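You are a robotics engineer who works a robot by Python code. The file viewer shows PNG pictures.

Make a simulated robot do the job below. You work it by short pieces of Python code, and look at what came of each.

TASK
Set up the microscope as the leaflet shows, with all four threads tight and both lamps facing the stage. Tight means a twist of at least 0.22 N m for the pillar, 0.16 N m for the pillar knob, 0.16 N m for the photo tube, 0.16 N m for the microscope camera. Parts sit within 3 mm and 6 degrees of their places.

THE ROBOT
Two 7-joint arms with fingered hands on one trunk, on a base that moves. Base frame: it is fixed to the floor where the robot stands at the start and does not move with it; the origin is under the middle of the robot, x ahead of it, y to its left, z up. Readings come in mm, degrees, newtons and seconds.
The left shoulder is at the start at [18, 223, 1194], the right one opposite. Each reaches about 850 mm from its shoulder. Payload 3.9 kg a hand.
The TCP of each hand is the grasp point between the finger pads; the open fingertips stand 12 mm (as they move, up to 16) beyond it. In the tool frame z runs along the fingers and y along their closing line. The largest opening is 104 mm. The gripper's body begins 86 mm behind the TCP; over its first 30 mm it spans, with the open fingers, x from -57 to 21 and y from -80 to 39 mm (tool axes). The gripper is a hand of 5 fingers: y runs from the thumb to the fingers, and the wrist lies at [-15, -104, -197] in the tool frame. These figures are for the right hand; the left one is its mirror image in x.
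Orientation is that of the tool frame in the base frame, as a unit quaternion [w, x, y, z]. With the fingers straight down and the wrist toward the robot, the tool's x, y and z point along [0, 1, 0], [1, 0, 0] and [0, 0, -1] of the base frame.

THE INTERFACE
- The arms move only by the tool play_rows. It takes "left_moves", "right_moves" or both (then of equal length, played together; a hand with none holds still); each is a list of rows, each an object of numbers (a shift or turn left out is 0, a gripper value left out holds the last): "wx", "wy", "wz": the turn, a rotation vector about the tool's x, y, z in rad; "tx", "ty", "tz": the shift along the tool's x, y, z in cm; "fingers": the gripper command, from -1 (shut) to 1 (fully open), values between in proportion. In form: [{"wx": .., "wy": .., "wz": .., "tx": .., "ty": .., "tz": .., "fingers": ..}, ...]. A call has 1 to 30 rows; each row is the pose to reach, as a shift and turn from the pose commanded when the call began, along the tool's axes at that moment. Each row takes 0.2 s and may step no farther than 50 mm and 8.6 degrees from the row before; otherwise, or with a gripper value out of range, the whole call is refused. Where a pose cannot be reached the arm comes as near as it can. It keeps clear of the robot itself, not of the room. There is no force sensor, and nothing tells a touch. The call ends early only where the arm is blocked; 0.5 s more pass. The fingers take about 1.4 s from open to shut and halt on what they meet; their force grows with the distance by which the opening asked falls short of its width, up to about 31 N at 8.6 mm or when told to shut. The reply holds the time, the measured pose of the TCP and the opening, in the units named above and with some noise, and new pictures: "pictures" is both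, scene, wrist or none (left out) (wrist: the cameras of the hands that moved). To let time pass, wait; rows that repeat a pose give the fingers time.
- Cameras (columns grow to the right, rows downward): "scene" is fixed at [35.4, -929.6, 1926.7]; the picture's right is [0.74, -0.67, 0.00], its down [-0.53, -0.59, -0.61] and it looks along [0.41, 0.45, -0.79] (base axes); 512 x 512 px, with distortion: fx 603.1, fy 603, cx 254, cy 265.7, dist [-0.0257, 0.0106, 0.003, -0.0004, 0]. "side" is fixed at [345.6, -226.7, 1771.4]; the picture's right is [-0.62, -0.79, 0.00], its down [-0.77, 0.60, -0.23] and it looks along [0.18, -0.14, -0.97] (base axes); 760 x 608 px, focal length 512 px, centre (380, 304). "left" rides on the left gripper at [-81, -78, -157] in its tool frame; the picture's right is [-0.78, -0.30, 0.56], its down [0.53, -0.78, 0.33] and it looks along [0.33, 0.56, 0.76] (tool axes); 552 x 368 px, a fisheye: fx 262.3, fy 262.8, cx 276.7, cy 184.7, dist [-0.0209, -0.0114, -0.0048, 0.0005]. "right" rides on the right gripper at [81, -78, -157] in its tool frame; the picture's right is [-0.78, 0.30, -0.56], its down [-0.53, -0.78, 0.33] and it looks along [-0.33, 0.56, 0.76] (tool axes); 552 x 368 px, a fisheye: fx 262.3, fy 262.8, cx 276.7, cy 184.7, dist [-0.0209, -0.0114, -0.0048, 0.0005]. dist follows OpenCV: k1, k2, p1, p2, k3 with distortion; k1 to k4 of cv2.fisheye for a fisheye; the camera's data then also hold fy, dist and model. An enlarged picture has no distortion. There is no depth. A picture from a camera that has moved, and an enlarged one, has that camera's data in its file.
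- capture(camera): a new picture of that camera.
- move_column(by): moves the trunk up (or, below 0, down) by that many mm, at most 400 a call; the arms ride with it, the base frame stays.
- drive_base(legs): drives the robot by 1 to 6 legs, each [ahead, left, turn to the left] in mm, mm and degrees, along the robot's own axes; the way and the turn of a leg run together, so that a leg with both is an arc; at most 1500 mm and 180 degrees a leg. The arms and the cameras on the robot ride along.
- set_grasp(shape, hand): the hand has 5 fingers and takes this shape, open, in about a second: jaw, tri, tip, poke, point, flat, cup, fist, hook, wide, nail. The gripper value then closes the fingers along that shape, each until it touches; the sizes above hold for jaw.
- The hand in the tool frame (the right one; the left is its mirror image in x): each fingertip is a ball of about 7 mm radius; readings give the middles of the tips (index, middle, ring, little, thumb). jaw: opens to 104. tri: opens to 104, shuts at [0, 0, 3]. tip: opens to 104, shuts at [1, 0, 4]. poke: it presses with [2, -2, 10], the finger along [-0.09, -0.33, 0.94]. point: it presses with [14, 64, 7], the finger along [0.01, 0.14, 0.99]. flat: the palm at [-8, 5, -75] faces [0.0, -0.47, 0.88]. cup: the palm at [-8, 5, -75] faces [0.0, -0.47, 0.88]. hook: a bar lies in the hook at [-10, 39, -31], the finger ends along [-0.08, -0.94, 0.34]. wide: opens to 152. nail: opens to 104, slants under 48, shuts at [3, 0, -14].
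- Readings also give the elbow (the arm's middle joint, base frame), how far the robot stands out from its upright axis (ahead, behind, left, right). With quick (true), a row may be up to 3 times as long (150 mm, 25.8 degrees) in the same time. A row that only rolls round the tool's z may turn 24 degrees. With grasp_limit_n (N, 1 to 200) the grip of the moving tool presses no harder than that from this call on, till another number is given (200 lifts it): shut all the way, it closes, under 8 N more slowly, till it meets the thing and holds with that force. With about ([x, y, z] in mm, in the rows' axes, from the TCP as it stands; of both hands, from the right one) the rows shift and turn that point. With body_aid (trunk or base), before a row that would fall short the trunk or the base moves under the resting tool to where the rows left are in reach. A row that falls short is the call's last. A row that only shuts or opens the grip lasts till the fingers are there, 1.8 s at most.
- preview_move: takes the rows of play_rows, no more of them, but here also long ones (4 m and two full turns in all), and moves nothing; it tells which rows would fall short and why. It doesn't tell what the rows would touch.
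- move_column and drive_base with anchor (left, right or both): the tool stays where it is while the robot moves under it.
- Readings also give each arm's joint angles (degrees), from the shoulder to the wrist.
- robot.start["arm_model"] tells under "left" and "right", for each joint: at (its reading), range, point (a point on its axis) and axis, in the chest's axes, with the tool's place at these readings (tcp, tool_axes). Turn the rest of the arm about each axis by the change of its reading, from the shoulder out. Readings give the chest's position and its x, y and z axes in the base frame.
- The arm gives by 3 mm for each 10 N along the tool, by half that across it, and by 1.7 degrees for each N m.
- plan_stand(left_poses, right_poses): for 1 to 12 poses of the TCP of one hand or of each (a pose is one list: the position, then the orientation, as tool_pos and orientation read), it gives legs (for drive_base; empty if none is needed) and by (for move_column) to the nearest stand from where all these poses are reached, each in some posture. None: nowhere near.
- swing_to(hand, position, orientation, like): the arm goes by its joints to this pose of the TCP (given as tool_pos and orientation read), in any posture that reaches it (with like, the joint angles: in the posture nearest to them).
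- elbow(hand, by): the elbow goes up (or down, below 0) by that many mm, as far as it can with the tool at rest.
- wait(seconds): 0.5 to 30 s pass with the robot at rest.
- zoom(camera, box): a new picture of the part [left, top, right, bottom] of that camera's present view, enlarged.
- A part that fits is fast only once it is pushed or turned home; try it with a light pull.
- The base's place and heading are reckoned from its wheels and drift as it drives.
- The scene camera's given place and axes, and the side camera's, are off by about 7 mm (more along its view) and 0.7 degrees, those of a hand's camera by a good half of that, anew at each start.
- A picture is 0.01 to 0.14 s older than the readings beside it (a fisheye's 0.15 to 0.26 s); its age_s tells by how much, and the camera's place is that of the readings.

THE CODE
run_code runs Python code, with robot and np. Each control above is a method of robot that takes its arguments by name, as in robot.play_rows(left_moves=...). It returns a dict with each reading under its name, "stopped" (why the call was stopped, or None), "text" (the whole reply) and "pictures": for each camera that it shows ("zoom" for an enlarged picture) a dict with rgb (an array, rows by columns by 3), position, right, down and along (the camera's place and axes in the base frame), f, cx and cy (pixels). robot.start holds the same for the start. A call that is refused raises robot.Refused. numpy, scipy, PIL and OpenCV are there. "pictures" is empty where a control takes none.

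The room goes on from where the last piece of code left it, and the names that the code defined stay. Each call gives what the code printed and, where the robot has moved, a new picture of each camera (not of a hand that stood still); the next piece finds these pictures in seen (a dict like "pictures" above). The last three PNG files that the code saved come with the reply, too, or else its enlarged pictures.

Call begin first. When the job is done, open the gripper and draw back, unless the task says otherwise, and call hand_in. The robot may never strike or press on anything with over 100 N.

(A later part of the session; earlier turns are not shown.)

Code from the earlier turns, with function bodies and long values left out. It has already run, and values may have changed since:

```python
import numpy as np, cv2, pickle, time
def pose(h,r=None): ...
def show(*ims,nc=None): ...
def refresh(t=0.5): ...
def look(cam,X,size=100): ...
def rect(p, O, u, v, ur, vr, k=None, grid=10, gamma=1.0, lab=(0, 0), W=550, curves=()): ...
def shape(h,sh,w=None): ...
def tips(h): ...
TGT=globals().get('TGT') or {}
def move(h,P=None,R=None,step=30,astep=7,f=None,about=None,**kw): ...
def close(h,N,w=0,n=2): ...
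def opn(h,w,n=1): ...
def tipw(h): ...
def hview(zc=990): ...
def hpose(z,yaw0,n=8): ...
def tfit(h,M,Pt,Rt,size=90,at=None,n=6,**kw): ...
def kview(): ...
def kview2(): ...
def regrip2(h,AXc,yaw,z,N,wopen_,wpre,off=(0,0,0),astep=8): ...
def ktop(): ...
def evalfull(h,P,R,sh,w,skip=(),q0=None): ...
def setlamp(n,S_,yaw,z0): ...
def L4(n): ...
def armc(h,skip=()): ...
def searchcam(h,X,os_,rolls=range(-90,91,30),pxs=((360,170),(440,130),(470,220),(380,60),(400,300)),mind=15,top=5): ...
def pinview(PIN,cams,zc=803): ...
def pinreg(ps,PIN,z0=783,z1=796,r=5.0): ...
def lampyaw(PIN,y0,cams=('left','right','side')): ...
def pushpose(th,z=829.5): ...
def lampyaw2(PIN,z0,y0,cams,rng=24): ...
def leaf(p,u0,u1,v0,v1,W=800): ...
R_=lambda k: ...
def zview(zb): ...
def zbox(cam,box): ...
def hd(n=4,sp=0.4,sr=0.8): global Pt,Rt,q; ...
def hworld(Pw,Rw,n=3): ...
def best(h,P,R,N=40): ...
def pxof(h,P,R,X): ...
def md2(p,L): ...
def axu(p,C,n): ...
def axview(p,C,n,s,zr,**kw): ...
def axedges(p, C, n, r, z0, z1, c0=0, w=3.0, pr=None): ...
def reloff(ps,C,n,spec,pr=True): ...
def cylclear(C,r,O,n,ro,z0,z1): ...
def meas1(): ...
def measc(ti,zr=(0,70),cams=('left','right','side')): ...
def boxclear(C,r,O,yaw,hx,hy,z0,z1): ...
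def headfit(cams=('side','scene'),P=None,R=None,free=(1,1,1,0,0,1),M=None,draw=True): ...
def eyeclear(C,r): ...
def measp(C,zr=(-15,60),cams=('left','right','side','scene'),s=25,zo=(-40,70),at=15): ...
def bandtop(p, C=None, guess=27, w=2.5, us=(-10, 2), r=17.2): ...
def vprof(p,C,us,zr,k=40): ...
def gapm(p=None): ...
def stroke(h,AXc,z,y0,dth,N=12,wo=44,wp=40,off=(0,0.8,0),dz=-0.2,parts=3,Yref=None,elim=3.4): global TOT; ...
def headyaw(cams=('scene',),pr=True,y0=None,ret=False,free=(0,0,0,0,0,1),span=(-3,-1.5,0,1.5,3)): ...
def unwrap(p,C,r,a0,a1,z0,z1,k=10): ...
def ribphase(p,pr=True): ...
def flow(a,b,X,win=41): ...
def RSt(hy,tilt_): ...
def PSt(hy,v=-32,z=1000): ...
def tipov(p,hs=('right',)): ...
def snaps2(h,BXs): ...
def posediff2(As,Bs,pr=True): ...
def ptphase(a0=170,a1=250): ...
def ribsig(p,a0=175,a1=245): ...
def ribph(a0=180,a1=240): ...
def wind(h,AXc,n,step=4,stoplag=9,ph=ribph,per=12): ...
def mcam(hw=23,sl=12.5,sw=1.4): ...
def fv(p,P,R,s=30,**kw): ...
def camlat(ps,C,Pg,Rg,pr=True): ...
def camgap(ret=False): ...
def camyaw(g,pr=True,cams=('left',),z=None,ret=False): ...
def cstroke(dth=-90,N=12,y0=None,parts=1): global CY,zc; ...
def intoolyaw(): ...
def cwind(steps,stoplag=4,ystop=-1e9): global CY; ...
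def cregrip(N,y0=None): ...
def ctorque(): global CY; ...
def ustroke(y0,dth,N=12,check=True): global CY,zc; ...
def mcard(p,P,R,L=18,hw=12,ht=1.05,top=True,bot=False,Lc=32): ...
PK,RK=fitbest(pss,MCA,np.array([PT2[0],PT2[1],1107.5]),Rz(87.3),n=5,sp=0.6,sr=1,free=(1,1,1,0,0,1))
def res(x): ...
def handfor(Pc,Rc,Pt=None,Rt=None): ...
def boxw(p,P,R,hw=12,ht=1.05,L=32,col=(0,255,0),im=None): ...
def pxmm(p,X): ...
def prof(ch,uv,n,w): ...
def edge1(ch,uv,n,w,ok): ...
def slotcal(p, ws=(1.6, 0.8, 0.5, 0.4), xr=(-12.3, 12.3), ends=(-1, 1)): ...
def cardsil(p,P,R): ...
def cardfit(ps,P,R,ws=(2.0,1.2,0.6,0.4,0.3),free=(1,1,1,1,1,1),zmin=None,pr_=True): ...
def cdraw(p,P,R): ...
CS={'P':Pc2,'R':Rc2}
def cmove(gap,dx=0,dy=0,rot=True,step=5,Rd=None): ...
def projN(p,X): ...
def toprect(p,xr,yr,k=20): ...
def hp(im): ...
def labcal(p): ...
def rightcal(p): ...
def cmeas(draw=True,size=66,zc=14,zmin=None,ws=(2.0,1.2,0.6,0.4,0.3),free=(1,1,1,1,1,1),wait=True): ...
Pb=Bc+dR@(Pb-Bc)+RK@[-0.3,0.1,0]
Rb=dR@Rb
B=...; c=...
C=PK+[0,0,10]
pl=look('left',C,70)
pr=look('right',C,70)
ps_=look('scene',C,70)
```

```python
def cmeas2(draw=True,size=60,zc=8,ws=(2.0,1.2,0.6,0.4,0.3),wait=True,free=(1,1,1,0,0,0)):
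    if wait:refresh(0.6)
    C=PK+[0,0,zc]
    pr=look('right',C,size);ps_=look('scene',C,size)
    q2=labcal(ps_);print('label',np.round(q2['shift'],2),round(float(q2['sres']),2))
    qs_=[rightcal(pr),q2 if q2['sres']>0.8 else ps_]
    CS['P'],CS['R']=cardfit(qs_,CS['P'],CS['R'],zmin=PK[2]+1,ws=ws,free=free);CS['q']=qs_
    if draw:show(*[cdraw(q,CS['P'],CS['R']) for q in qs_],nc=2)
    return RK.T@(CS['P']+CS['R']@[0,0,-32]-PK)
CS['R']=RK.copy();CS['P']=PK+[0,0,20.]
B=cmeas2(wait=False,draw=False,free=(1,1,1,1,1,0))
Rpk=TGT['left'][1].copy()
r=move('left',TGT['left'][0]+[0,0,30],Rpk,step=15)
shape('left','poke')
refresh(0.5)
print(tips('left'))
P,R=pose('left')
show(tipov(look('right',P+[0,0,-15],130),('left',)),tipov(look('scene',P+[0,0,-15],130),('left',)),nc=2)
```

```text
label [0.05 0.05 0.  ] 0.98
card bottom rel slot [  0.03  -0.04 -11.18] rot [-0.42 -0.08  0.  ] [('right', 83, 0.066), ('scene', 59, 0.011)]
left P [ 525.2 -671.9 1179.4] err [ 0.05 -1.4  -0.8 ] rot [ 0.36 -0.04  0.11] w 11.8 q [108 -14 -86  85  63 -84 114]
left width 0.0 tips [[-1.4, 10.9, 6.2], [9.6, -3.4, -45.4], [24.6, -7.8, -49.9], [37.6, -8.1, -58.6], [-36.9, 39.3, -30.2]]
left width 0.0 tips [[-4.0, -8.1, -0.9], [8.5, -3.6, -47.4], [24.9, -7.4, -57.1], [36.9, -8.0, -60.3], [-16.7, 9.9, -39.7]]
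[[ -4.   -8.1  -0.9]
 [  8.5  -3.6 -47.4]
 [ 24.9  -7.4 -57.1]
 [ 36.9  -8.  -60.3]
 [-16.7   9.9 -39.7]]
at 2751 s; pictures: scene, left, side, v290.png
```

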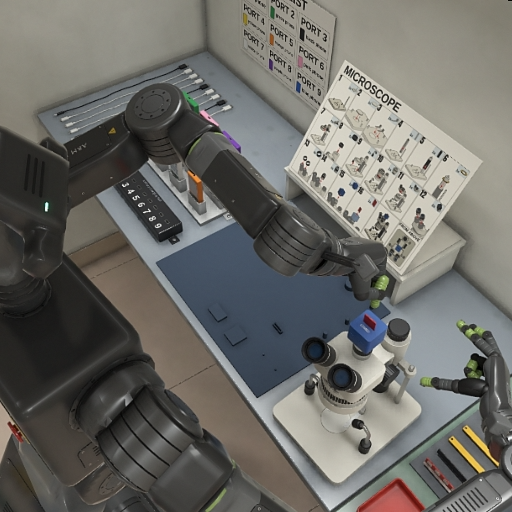

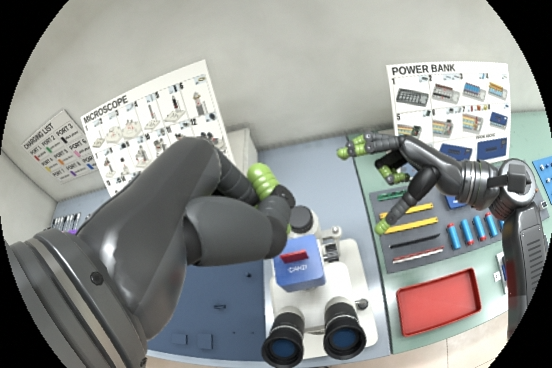

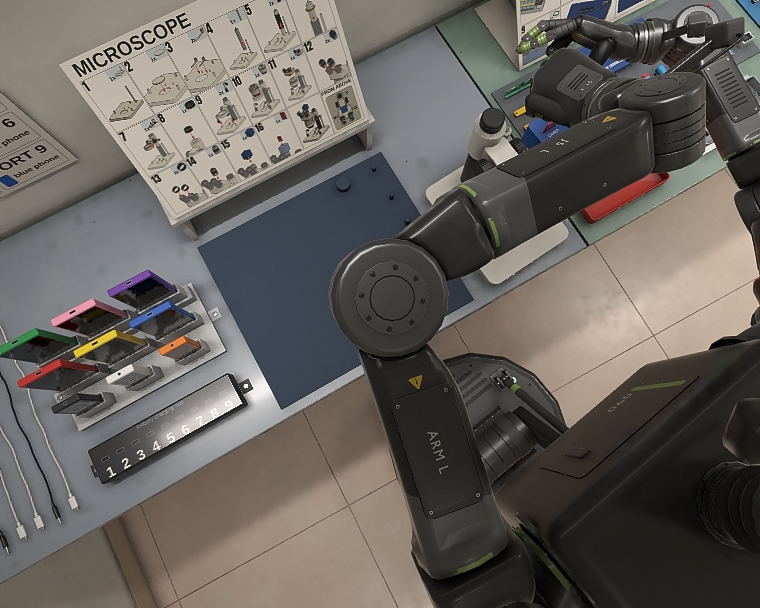

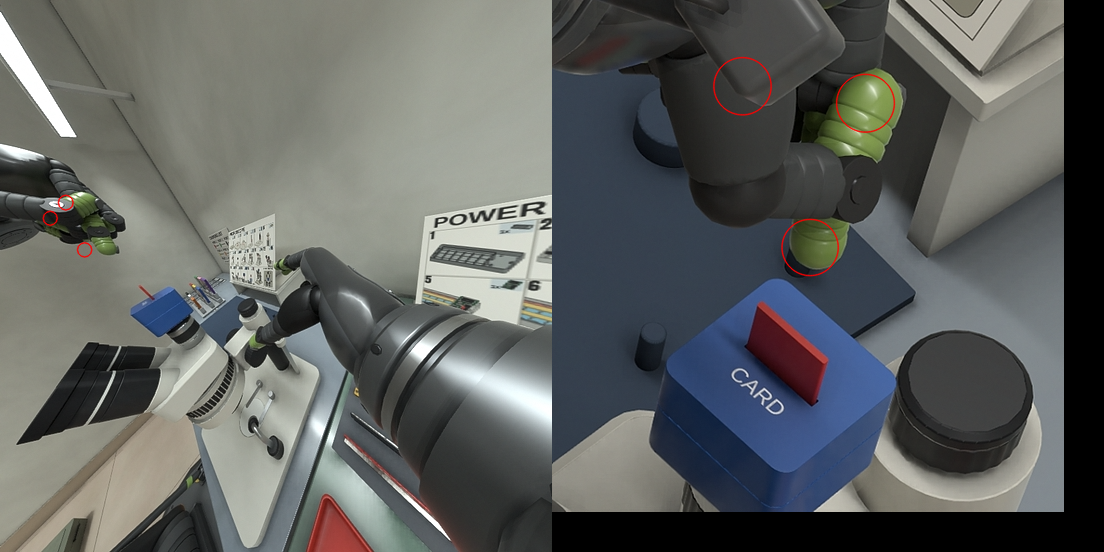

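```python
refresh(1.5)
T=tips('left');print(T);P,R=pose('left');print(tipw('left'))
show(tipov(look('right',PK+[0,0,35],70),('left',)),tipov(look('scene',P+[0,0,-15],130),('left',)),nc=2)
```

```text
left width 0.0 tips [[-4.1, -11.4, -1.7], [8.5, -3.6, -47.4], [24.9, -7.4, -57.1], [36.9, -8.0, -60.3], [-16.0, 5.9, -39.0]]
[[ -4.1 -11.4  -1.7]
 [  8.5  -3.6 -47.4]
 [ 24.9  -7.4 -57.1]
 [ 36.9  -8.  -60.3]
 [-16.    5.9 -39. ]]
[[ 515.16 -675.57 1181.03]
 [ 517.98 -646.34 1219.06]
 [ 512.07 -628.03 1221.73]
 [ 510.24 -615.83 1220.19]
 [ 530.09 -671.06 1220.9 ]]
at 2752 s; pictures: scene, side, v291.png
```

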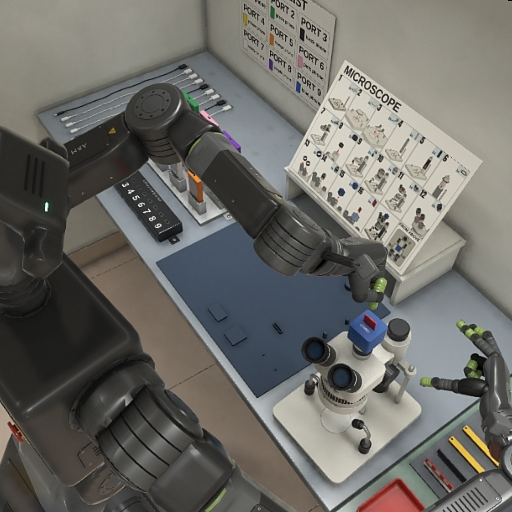

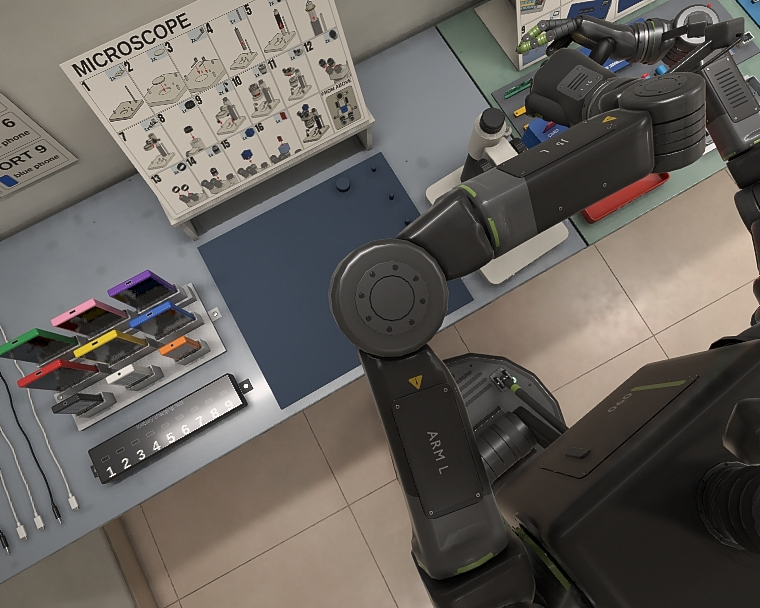

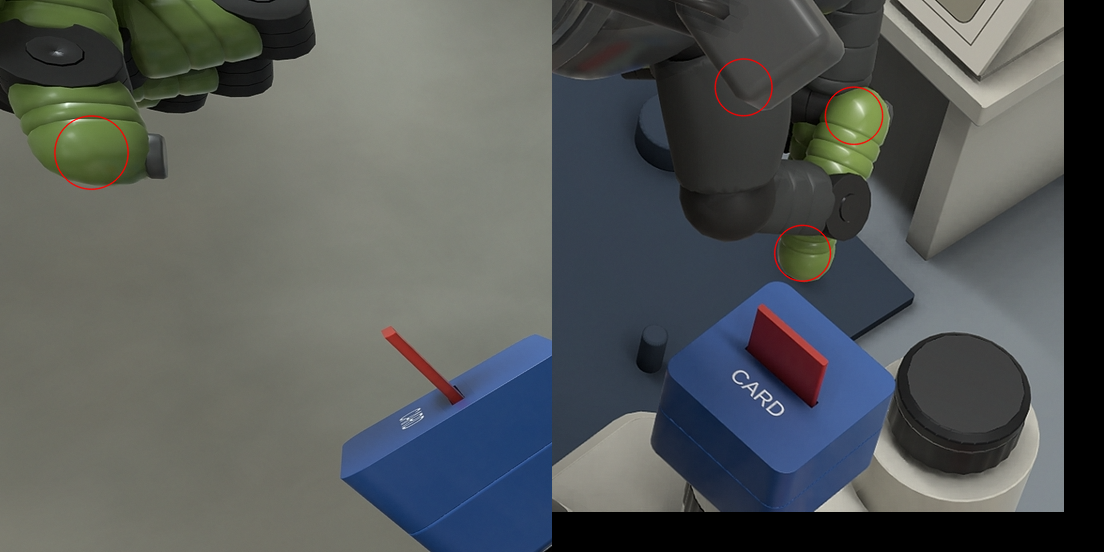

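```python
r=robot.play_rows(left_moves=[{'fingers':1.0}]*3,grasp_limit_n=30)
print(r['text'][:900])
refresh(1.5)
T=tips('left');print(tipw('left'))
```

```text
t: 2753.1
left_tool_pos: [526.3, -671.2, 1178.5]
left_orientation: [0.158, 0.66, 0.727, -0.109]
left_gripper_width: 0.0
left_shape: poke
left_fingertips: [[-4.1, -11.4, -1.7], [8.5, -3.6, -47.4], [24.9, -7.4, -57.1], [36.9, -8.0, -60.3], [-16.0, 5.9, -39.0]]
left_joint angles: [108.2, -13.7, -86.3, 84.8, 62.9, -83.8, 114.5]
left_elbow: [428.8, -292.7, 1339.3]
right_tool_pos: [618.5, -776.3, 1041.5]
right_orientation: [-0.314, 0.487, 0.678, 0.453]
right_gripper_width: 102.7
right_shape: tri
right_fingertips: [[8.1, 56.8, 1.9], [-9.1, 59.2, 3.8], [-25.6, -6.4, -54.6], [-36.8, -8.6, -61.8], [-0.1, -59.8, 1.6]]
right_joint angles: [21.9, 50.6, -3.5, 70.9, 127.3, -67.9, -19.3]
right_elbow: [230.2, -891.8, 1059.3]
left joints allow a turn about the tool's z of: [80.0, -30.0]
trunk travel left (down, up): [-357.0, 35.0]
robot x, y, heading: [121.9, -416.3, -0.2]
stands out: [573.0, 328.0, 286.0
left width 0.0 tips [[-4.1, -11.4, -1.7], [8.5, -3.6, -47.4], [24.9, -7.4, -57.1], [36.9, -8.0, -60.3], [-16.0, 5.9, -39.0]]
[[ 515.16 -675.57 1181.03]
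 [ 517.98 -646.34 1219.06]
 [ 512.07 -628.03 1221.73]
 [ 510.24 -615.83 1220.19]
 [ 530.09 -671.06 1220.9 ]]
at 2755 s; pictures: scene, side
```

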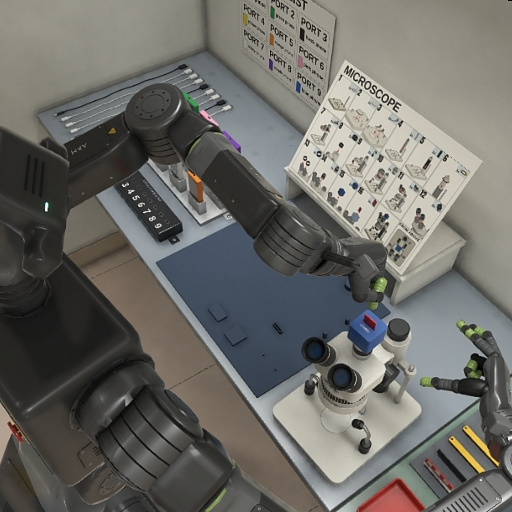

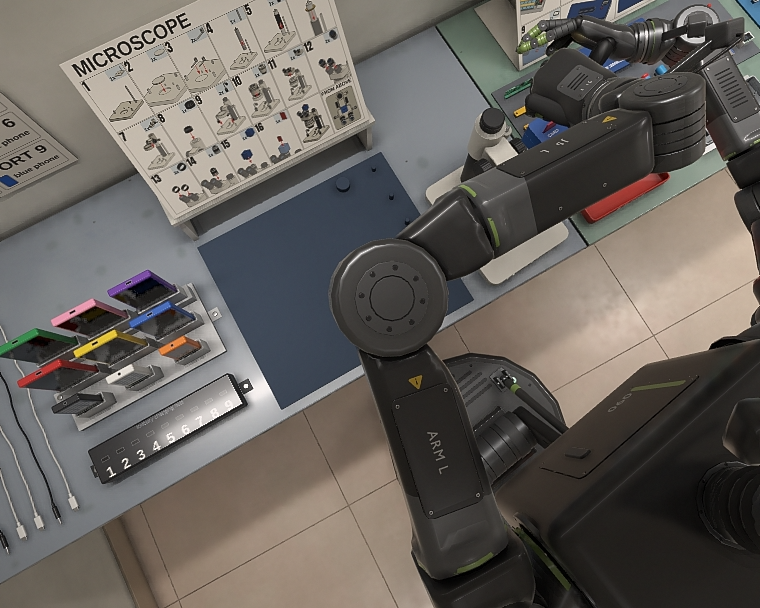

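```python
Tt=np.array([-4.1,-11.4,-1.7])
def fpose(F):return F-Rpk@Tt
F=PK+[0,0,20.8+7+20]
r=move('left',fpose(F),Rpk,step=15)
F=PK+[0,0,20.8+7+6]
r=move('left',fpose(F),Rpk,step=7)
refresh(0.6)
def fview(size=60,zc=18):
    pr=rightcal(look('right',PK+[0,0,zc],size));ps_=look('scene',PK+[0,0,zc],size)
    a=rect(pr,PK,-RK[:,1],np.array([0,0,1.]),(-22,22),(-4,46),k=12,grid=5)
    b=rect(ps_,PK,-RK[:,0],np.array([0,0,1.]),(-22,22),(-4,46),k=12,grid=5)
    show(a,b,tipov(ps_,('left',)),nc=3)
fview()
print(RK.T@(tipw('left')[0]-PK))
```

```text
left P [ 539.7 -668.8 1150.1] err [ 0.63 -0.67 -2.09] rot [0.3  0.03 0.  ] w 0.0 q [105 -13 -90  85  60 -81 115]
left P [ 538.  -667.7 1137.6] err [-1.07  0.43 -0.59] rot [0.3  0.03 0.  ] w 0.0 q [104 -13 -91  86  59 -80 116]
[ 0.27  1.08 33.5 ]
at 2757 s; pictures: scene, left, side, v292.png
```

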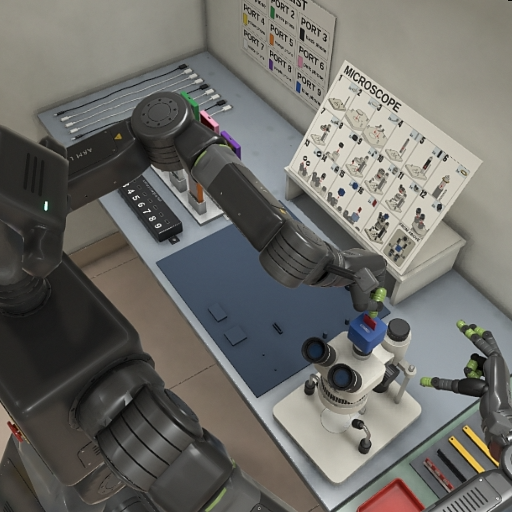

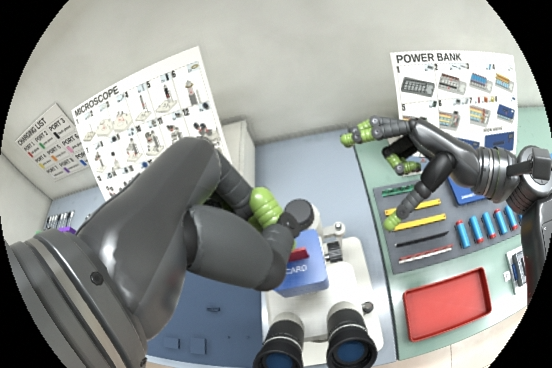

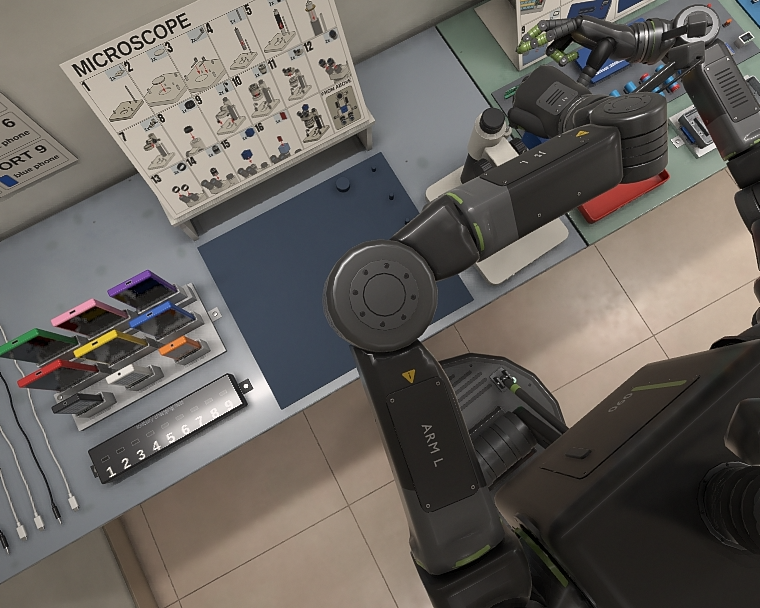

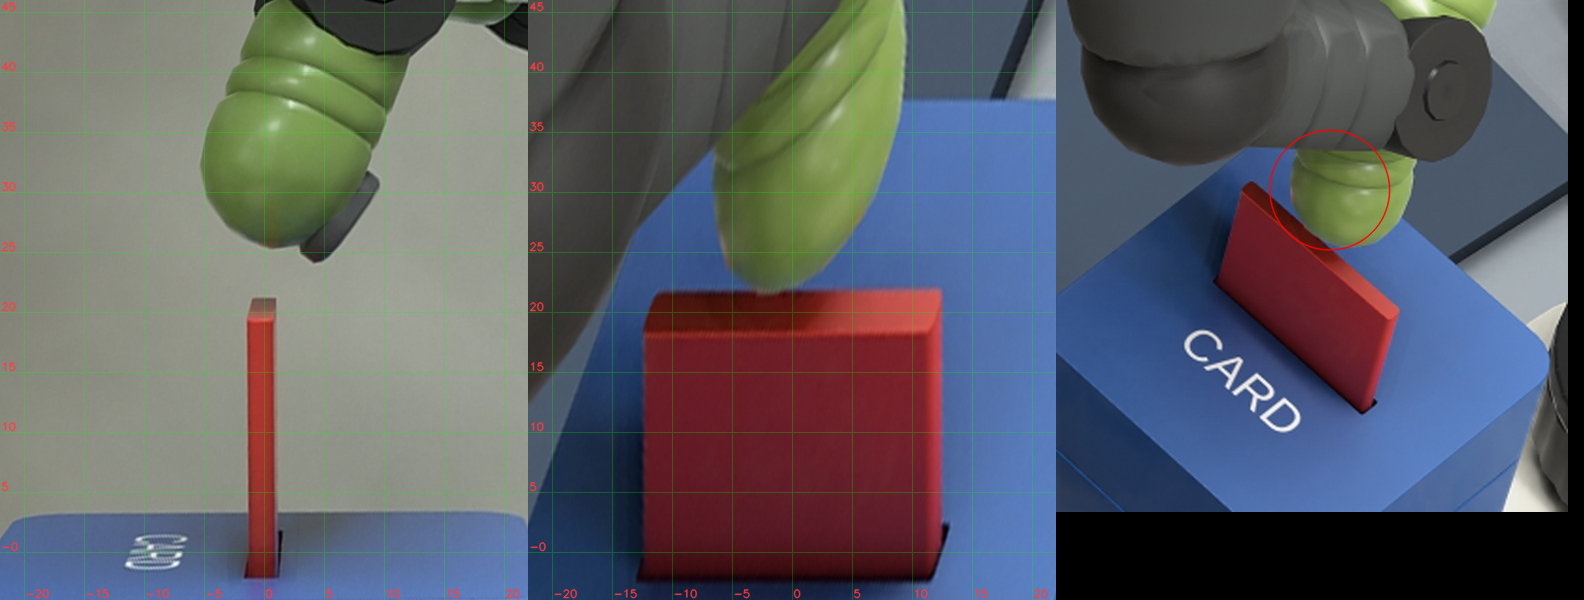

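```python
F=F+RK@[0,1.1,0]
z00=F[2]
for d in (4,3,2.5,2.5):
    F=F-[0,0,d];r=move('left',fpose(F),Rpk,step=3)
    CS['P']=CS['P']-[0,0,(1.5 if z00-F[2]>5 else 0)]
    B=cmeas2(draw=False,free=(1,1,1,0,0,0));lag=(z00-F[2]-5)-(-11.2-B[2]);print('cmd',z00-F[2],'depth',round(B[2],2),'lag',round(lag,1),r['left_fingertips'][0])
    if lag>3:break
fview(zc=12)
```

```text
left P [ 538.5 -667.2 1134.5] err [0.53 0.88 0.31] rot [0.3  0.03 0.  ] w 0.0 q [104 -13 -91  86  59 -80 117]
label [0.05 0.05 0.  ] 0.98
card bottom rel slot [ -0.04  -0.05 -11.19] rot [-0.42 -0.08  0.  ] [('right', 76, 0.047), ('scene', 81, 0.062)]
cmd 4.0 depth -11.19 lag -1.0 [-4.1, -11.4, -1.7]
left P [ 538.3 -668.5 1131.9] err [ 0.33 -0.42  0.71] rot [ 0.21  0.1  -0.01] w 0.0 q [104 -13 -91  86  58 -80 117]
label [ 0.05 -0.    0.  ] 0.99
card bottom rel slot [ -0.24   0.71 -10.82] rot [-0.42 -0.08  0.  ] [('right', 73, 0.258), ('scene', 96, 0.083)]
cmd 7.0 depth -10.82 lag 2.4 [-4.3, -11.4, -1.7]
left P [ 539.6 -668.4 1128.3] err [ 1.63 -0.32 -0.39] rot [0.35 0.12 0.07] w 0.0 q [103 -13 -92  86  58 -80 117]
label [0.1  0.05 0.  ] 0.98
card bottom rel slot [  0.19   0.47 -12.65] rot [-0.42 -0.08  0.  ] [('right', 69, 0.21), ('scene', 117, 0.06)]
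cmd 9.5 depth -12.65 lag 3.0 [-3.3, -6.2, 1.6]
at 2762 s; pictures: scene, left, side, v293.png
```

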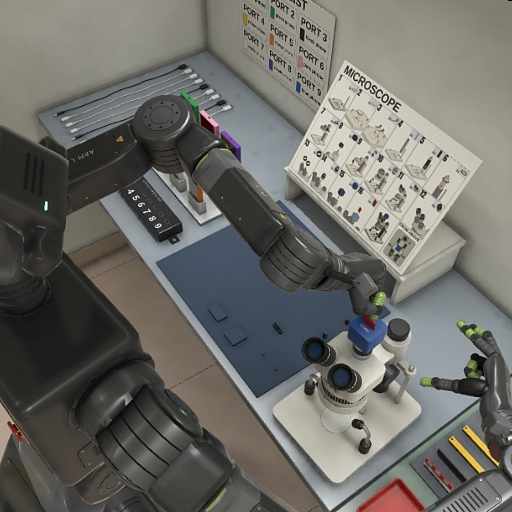

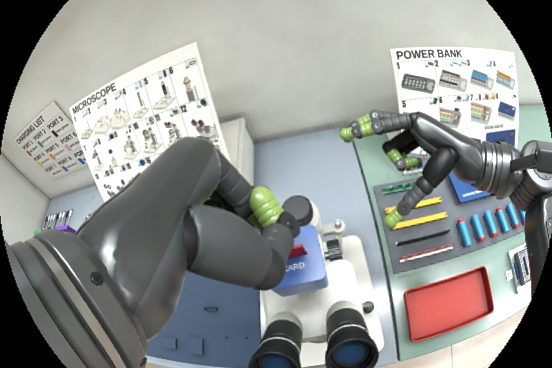

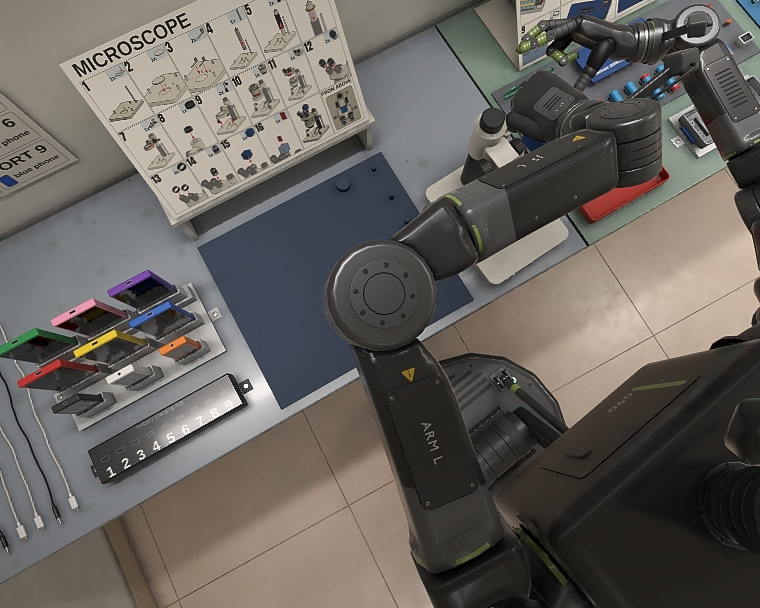

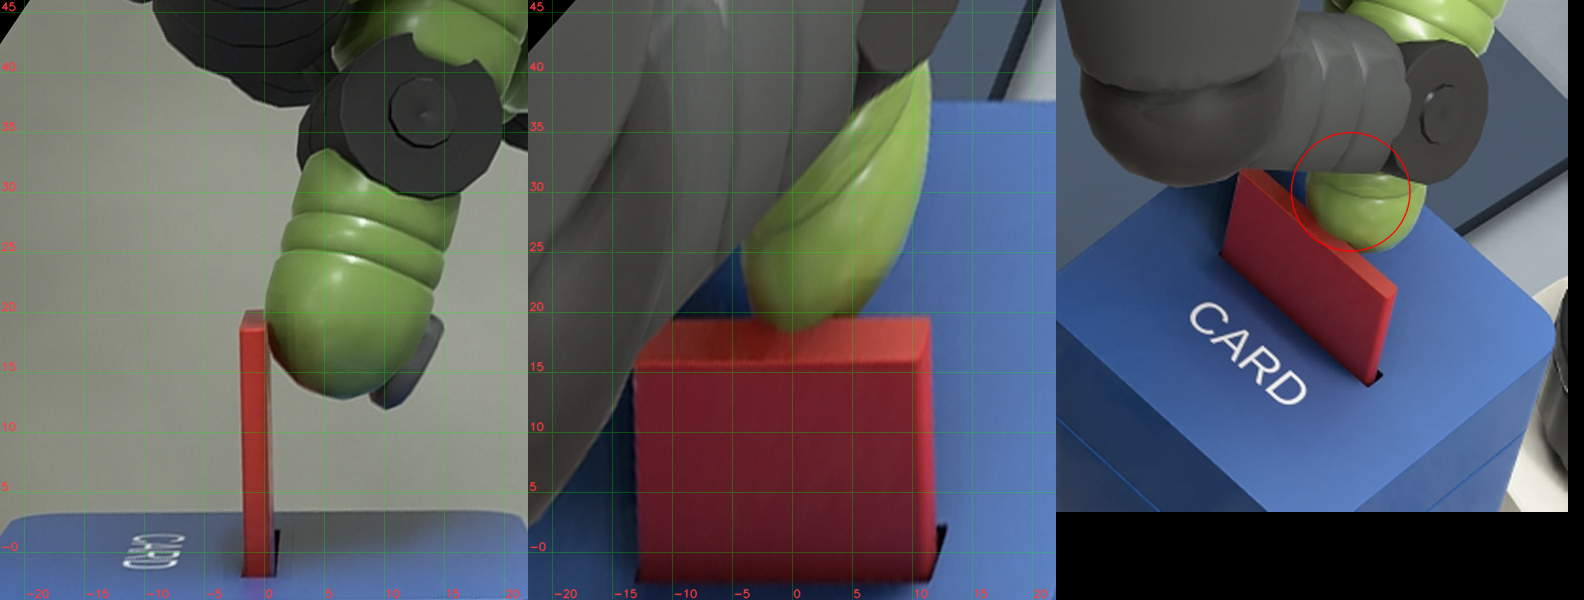

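```python
r=move('left',TGT['left'][0]+[2,0,4],Rpk,step=4)
r=move('left',TGT['left'][0]+[0,0,50],Rpk,step=15)
CS['R']=RK.copy();CS['P']=PK+[0,0,20.]
B=cmeas2(draw=False,free=(1,1,1,1,1,0))
shape('left','tip')
refresh(1.0)
close('left',30)
refresh(1.0)
print(tips('left'));Pins=Pb+RK@c;print(Pins)
r=move('left',np.r_[Pins[:2],1142.],Rpk,step=12)
refresh(0.6)
fview(zc=16)
```

```text
left P [ 539.5 -667.1 1132.2] err [-0.47  0.98 -0.49] rot [0.28 0.04 0.09] w 0.0 q [103 -13 -91  85  58 -80 116]
left P [ 539.7 -669.2 1182.3] err [-0.27 -1.12 -0.39] rot [0.3  0.03 0.  ] w 0.0 q [108 -13 -86  83  63 -82 112]
label [0.05 0.05 0.  ] 0.98
card bottom rel slot [ -0.19   0.08 -11.98] rot [-0.52  0.75  0.  ] [('right', 80, 0.065), ('scene', 119, 0.024)]
left width 96.7 tips [[0.5, 55.9, 2.9], [8.5, -3.6, -47.4], [24.9, -7.4, -57.1], [35.8, -7.6, -60.9], [-0.6, -57.0, 2.7]]
left width 0.0 tips [[-2.2, 3.0, 4.3], [9.1, -3.7, -49.2], [24.8, -7.1, -57.2], [36.6, -8.2, -63.5], [0.0, -5.0, 2.2]]
left width 0.0 tips [[-1.3, 1.8, 3.9], [9.0, -3.3, -59.0], [24.8, -5.7, -63.7], [36.6, -6.8, -69.9], [4.4, -1.9, 0.6]]
[[ -1.3   1.8   3.9]
 [  9.   -3.3 -59. ]
 [ 24.8  -5.7 -63.7]
 [ 36.6  -6.8 -69.9]
 [  4.4  -1.9   0.6]]
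[ 525.15 -670.5  1122.2 ]
left P [ 526.8 -670.6 1141.9] err [ 1.65 -0.1  -0.1 ] rot [0.28 0.04 0.09] w 0.0 q [106 -14 -90  87  60 -82 118]
at 2776 s; pictures: scene, left, side, v294.png
```

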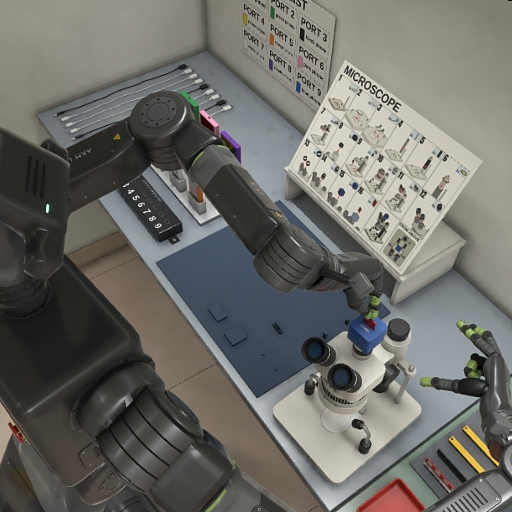

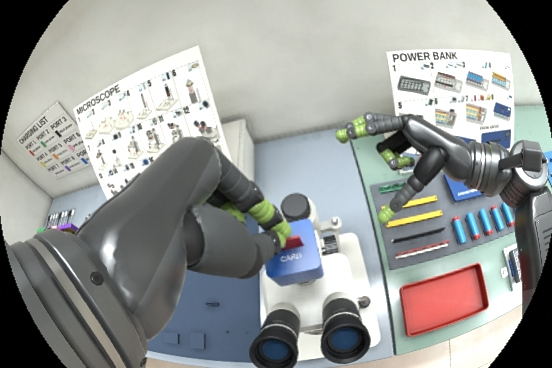

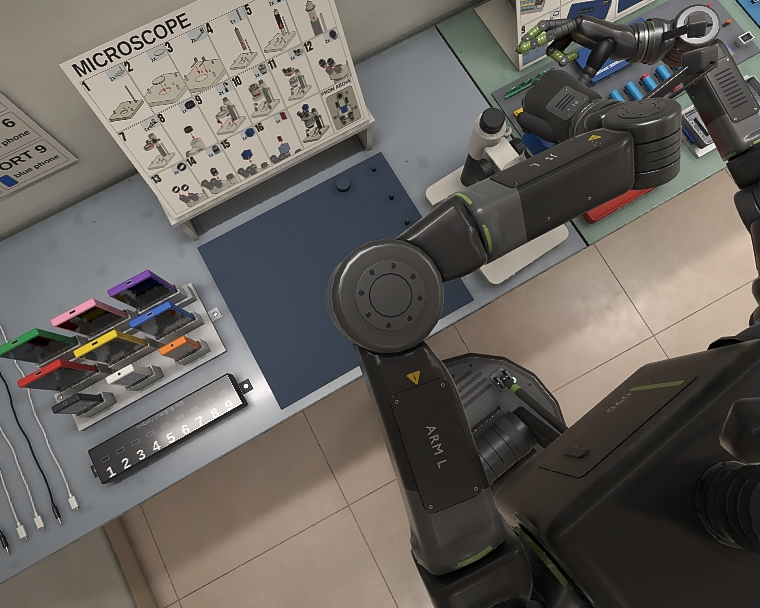

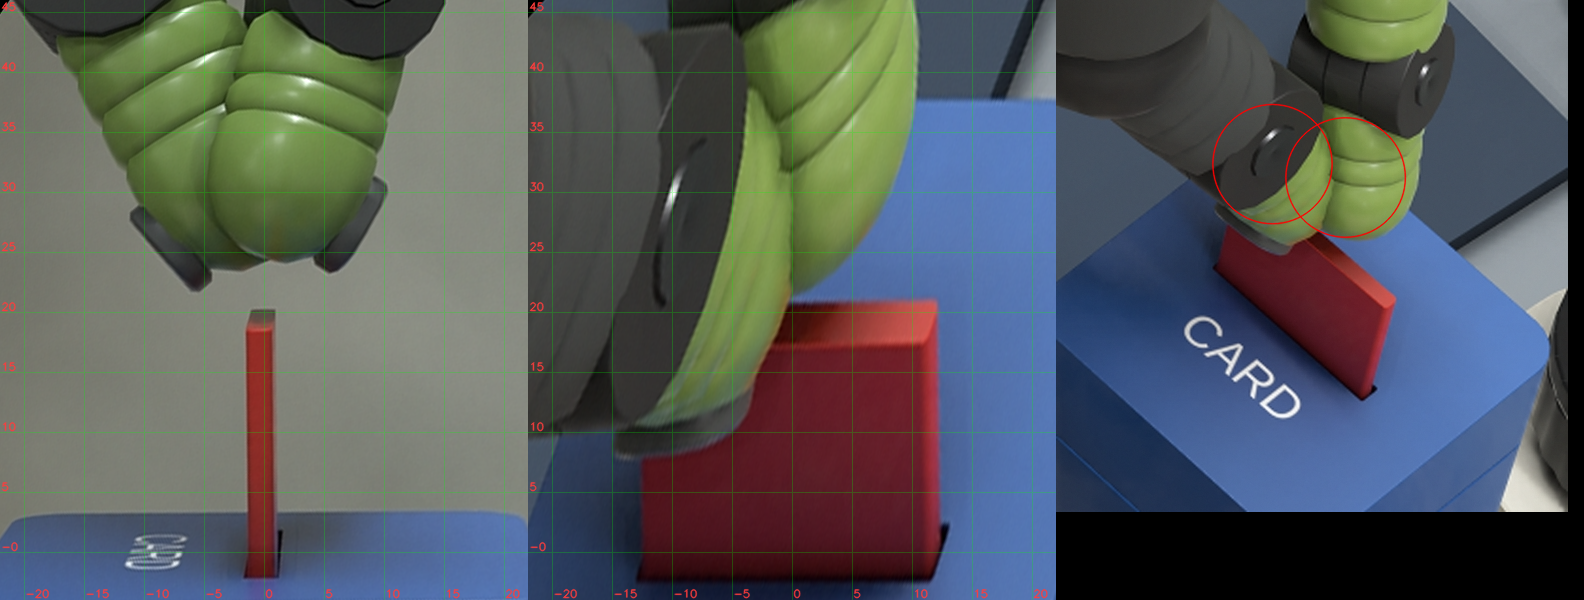

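```python
z00=1142.;z=z00;xy=Pins[:2]+[0.3,0]
for d in (4,2,2,1.5):
    z-=d;r=move('left',np.r_[xy,z],Rpk,step=3)
    B=cmeas2(draw=False,free=(1,1,1,0,0,0),ws=(2.5,1.2,0.6,0.4,0.3));lag=(z00-z-4.2)-(-12-B[2]);print('cmd',z00-z,'depth',round(B[2],2),'lag',round(lag,1),r['left_fingertips'][0],r['left_fingertips'][4])
    if lag>3:break
fview(zc=12)
```

```text
left P [ 527.2 -671.2 1137.3] err [ 1.75 -0.7  -0.7 ] rot [ 0.37 -0.07 -0.05] w 0.0 q [106 -14 -91  87  60 -81 118]
label [0.05 0.05 0.  ] 0.98
card bottom rel slot [ -0.05  -0.09 -12.14] rot [-0.52  0.75  0.  ] [('right', 73, 0.048), ('scene', 49, 0.018)]
cmd 4.0 depth -12.14 lag -0.3 [-1.3, 1.8, 3.9] [5.8, -2.1, 1.2]
left P [ 526.7 -671.7 1136.8] err [ 1.25 -1.2   0.8 ] rot [ 0.45 -0.14 -0.03] w 0.0 q [105 -14 -91  87  60 -81 118]
label [0.   0.05 0.  ] 0.98
card bottom rel slot [ -0.07  -0.51 -11.93] rot [-0.52  0.75  0.  ] [('right', 71, 0.122), ('scene', 46, 0.047)]
cmd 6.0 depth -11.93 lag 1.9 [-1.3, 1.8, 3.9] [5.8, -2.1, 1.2]
left P [ 525.7 -671.1 1135. ] err [ 0.25 -0.6   1.  ] rot [ 0.37 -0.19  0.14] w 0.0 q [105 -14 -91  87  60 -81 118]
label [ 0.05 -0.05  0.  ] 0.98
card bottom rel slot [  0.    -0.59 -12.78] rot [-0.52  0.75  0.  ] [('right', 69, 0.124), ('scene', 41, 0.036)]
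cmd 8.0 depth -12.78 lag 3.0 [-3.2, 0.8, 2.8] [2.5, -8.3, 3.8]
at 2780 s; pictures: scene, left, side, v295.png
```

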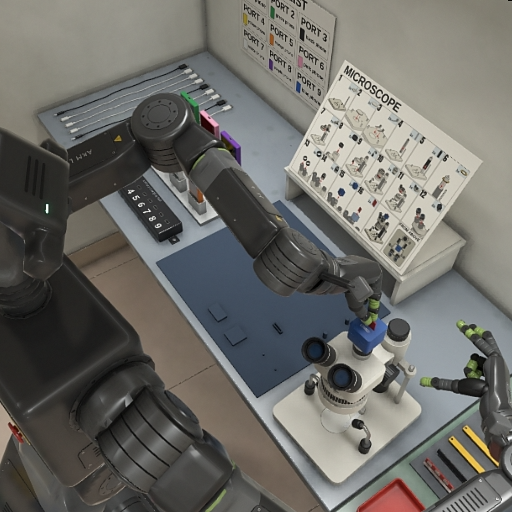

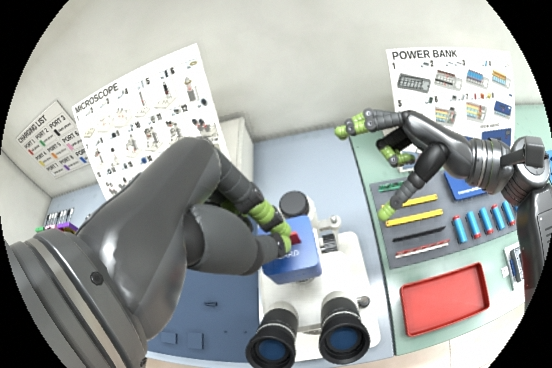

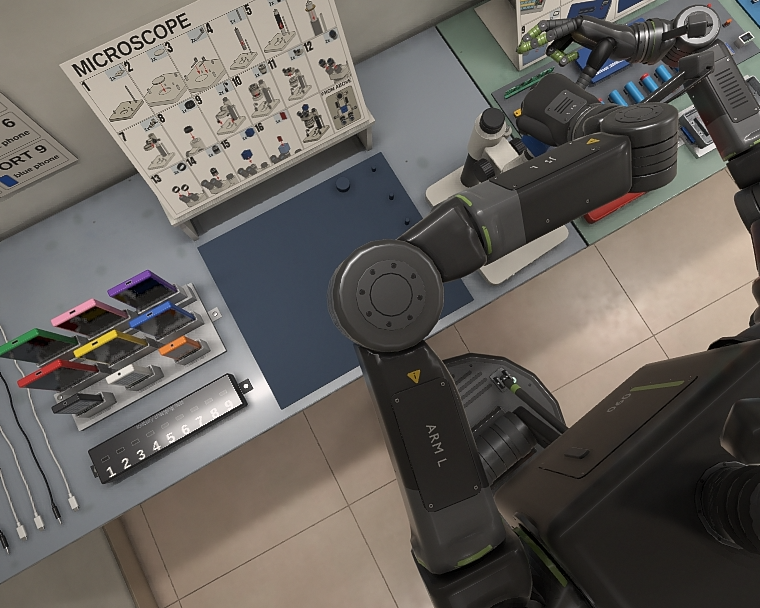

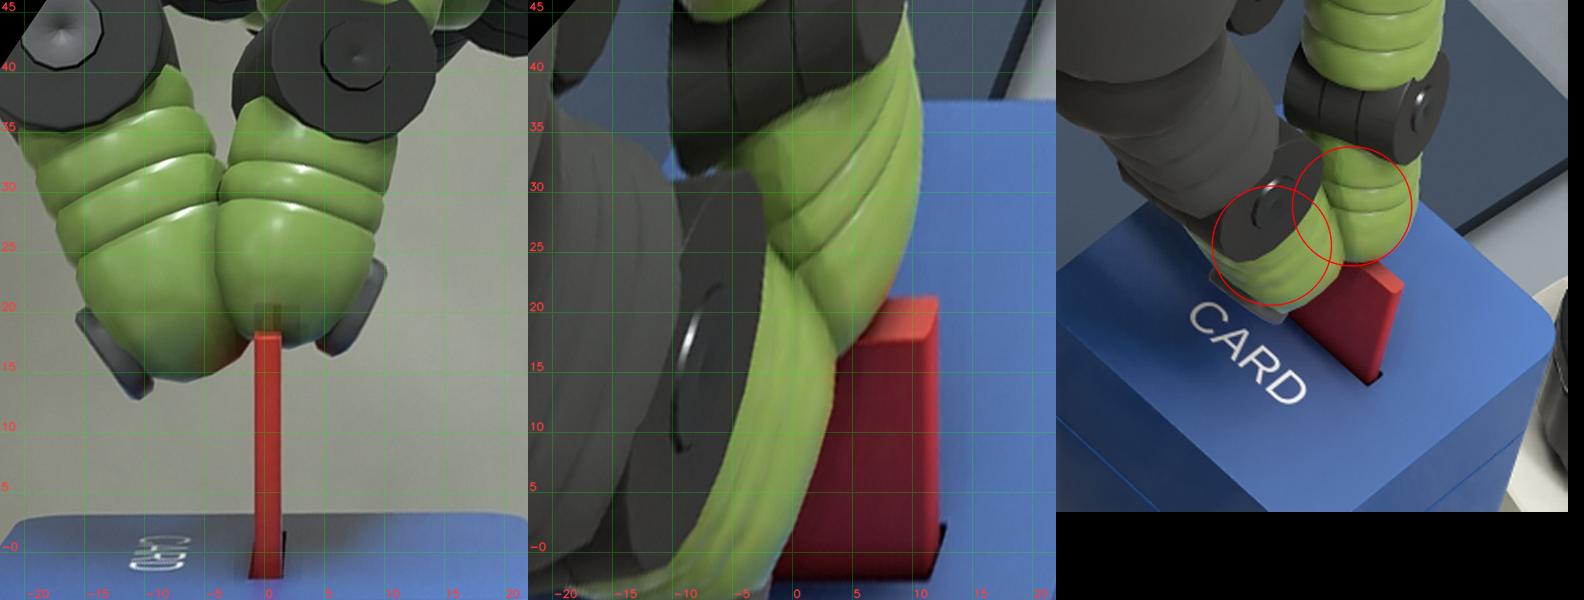

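```python
r=move('left',np.r_[xy,1146.],Rpk,step=4)
opn('left',24)
refresh(0.5)
opn('left',13)
CS['R']=RK.copy();CS['P']=PK+[0,0,19.4]
B=cmeas2(draw=False,free=(1,1,1,1,1,0))
print(tips('left'))
r=move('left',np.r_[Pins[:2],1127.],Rpk,step=6)
refresh(0.6)
fview(zc=14)
```

```text
left P [ 526.4 -670.8 1144.8] err [ 0.95 -0.3  -1.2 ] rot [0.19 0.12 0.07] w 0.0 q [106 -14 -90  87  61 -82 117]
left width 24.6 tips [[0.6, 19.5, 3.9], [7.9, -4.5, -46.5], [24.8, -7.1, -55.9], [36.3, -7.9, -61.9], [1.2, -19.7, 1.8]]
left width 12.5 tips [[-1.3, 12.1, 3.7], [8.2, -4.1, -46.9], [24.8, -7.1, -55.9], [36.3, -7.9, -61.9], [0.9, -12.9, 3.4]]
label [0.05 0.05 0.  ] 0.98
card bottom rel slot [  0.05  -0.09 -12.61] rot [-0.5   0.47  0.  ] [('right', 77, 0.089), ('scene', 54, 0.013)]
left width 12.6 tips [[-1.2, 12.9, 3.9], [8.2, -4.1, -46.9], [24.4, -6.6, -55.2], [36.3, -7.9, -61.9], [-0.3, -13.6, 3.5]]
[[ -1.2  12.9   3.9]
 [  8.2  -4.1 -46.9]
 [ 24.4  -6.6 -55.2]
 [ 36.3  -7.9 -61.9]
 [ -0.3 -13.6   3.5]]
left P [ 526.2 -671.6 1126.3] err [ 1.05 -1.1  -0.7 ] rot [ 0.36 -0.04  0.11] w 12.6 q [104 -14 -92  87  59 -81 119]
at 2787 s; pictures: scene, left, side, v296.png
```

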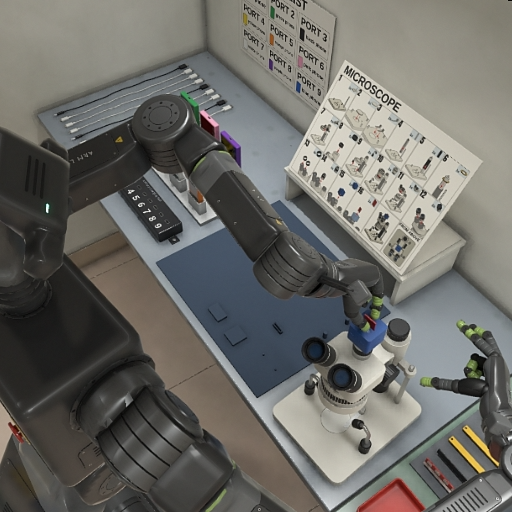

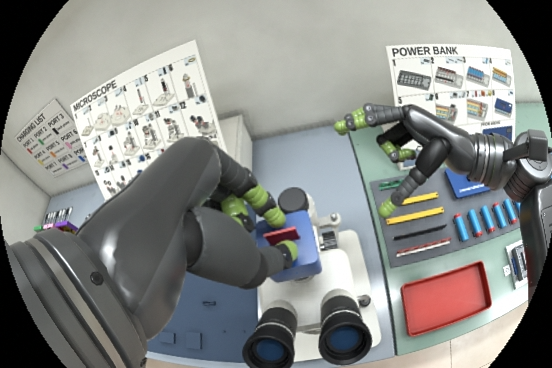

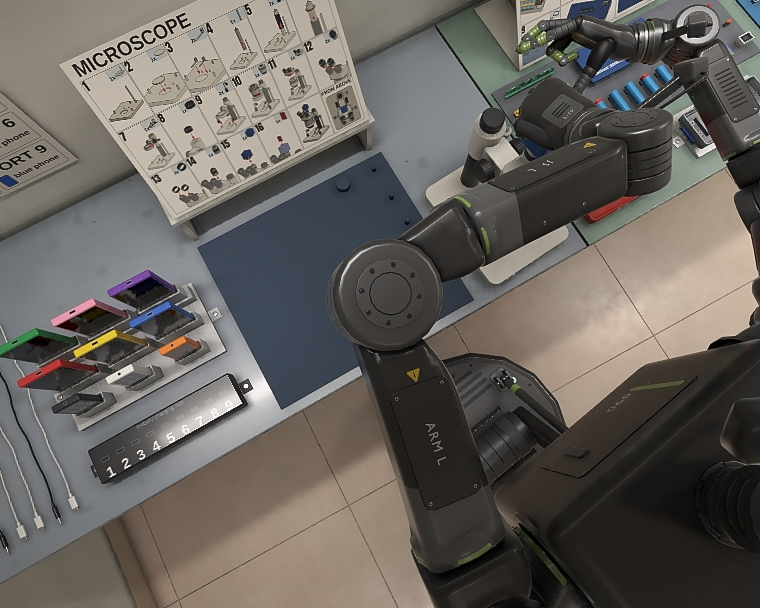

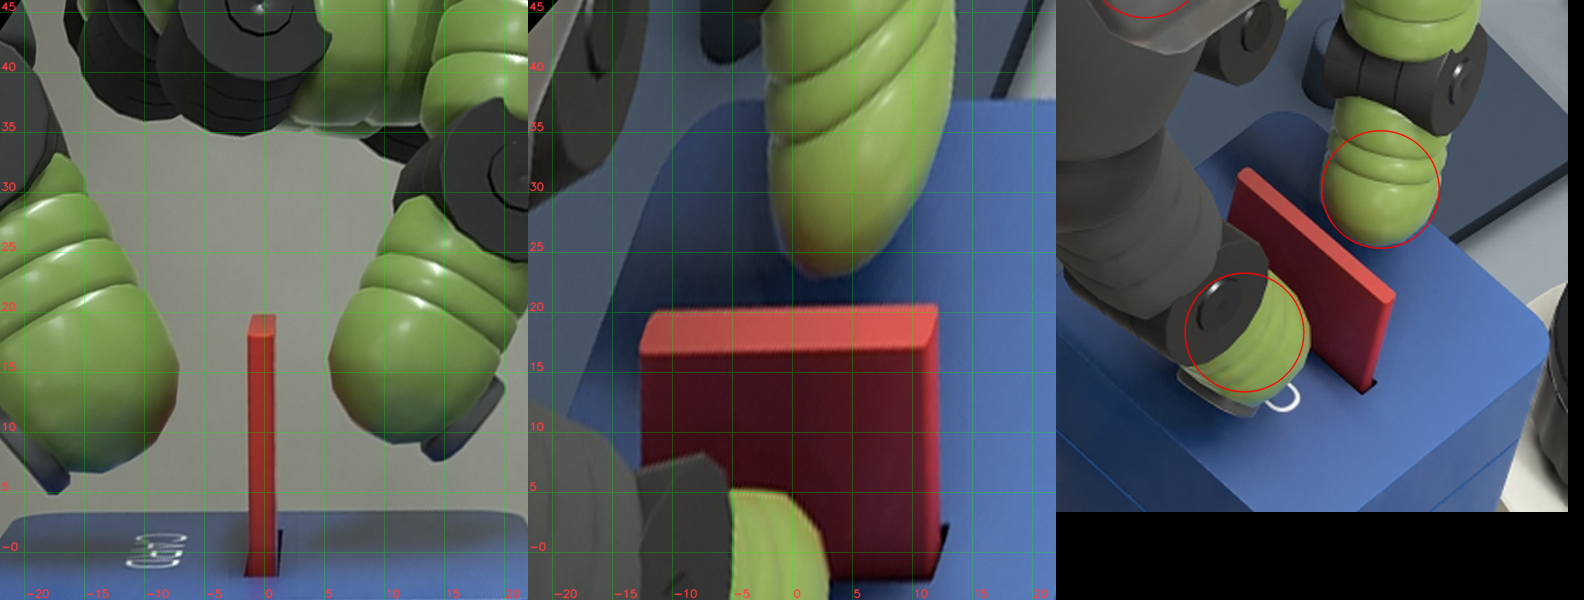

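```python
xy=Pins[:2]+[0.2,0.3];z=1128.3
r=move('left',np.r_[xy,z],Rpk,step=6)
close('left',20)
B=cmeas2(draw=False,free=(1,1,1,1,0,0));d0=B[2];z00=z
for d in (2,2,1.5):
    z-=d;r=move('left',np.r_[xy,z],Rpk,step=3)
    CS['P']=CS['P']-[0,0,0.7]
    B=cmeas2(draw=False,free=(1,1,1,1,0,0),ws=(2.5,1.2,0.6,0.4,0.3));lag=(z00-z)-(d0-B[2]);print('cmd',z00-z,'depth',round(B[2],2),'lag',round(lag,1),r['left_fingertips'][0],r['left_fingertips'][4])
    if lag>3.5:break
fview(zc=12)
```

```text
left P [ 526.  -670.3 1127.3] err [ 0.65 -0.1  -1.  ] rot [ 0.36 -0.04  0.11] w 12.6 q [105 -14 -92  87  59 -81 119]
left width 0.0 tips [[-2.2, 5.4, 3.6], [9.3, -2.5, -58.9], [25.3, -4.0, -66.1], [36.8, -6.3, -70.7], [-0.3, -5.1, 2.8]]
label [0. 0. 0.] 0.97
card bottom rel slot [  0.06   0.21 -10.62] rot [0.28 0.47 0.  ] [('right', 77, 0.05), ('scene', 52, 0.01)]
left P [ 524.9 -669.4 1127.7] err [-0.45  0.8   1.4 ] rot [ 0.3  -0.13  0.04] w 0.0 q [105 -14 -92  88  59 -81 119]
label [ 0.05 -0.    0.  ] 0.97
card bottom rel slot [  0.31  -0.24 -11.88] rot [0.12 0.47 0.  ] [('right', 71, 0.051), ('scene', 49, 0.008)]
cmd 2.0 depth -11.88 lag 0.7 [-2.2, 5.4, 3.6] [-0.3, -5.1, 2.8]
left P [ 525.3 -670.6 1126.2] err [-0.05 -0.4   1.9 ] rot [ 0.13 -0.13  0.11] w 0.0 q [104 -14 -92  88  59 -81 119]
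label [ 0.1 -0.   0. ] 0.95
card bottom rel slot [  0.28  -0.13 -12.63] rot [-0.65  0.47  0.01] [('right', 70, 0.055), ('scene', 48, 0.012)]
cmd 4.0 depth -12.63 lag 2.0 [-2.2, 5.4, 3.6] [-0.3, -5.1, 2.8]
left P [ 525.8 -669.4 1126.7] err [0.45 0.8  3.9 ] rot [ 0.38 -0.05  0.02] w 0.0 q [104 -14 -92  88  59 -81 119]
label [ 0.1 -0.1  0. ] 0.93
card bottom rel slot [  0.62  -0.38 -13.55] rot [-0.62  0.47  0.01] [('right', 65, 0.056), ('scene', 47, 0.023)]
cmd 5.5 depth -13.55 lag 2.6 [-2.2, 5.4, 3.6] [-0.3, -5.1, 2.8]
at 2795 s; pictures: scene, left, side, v297.png
```

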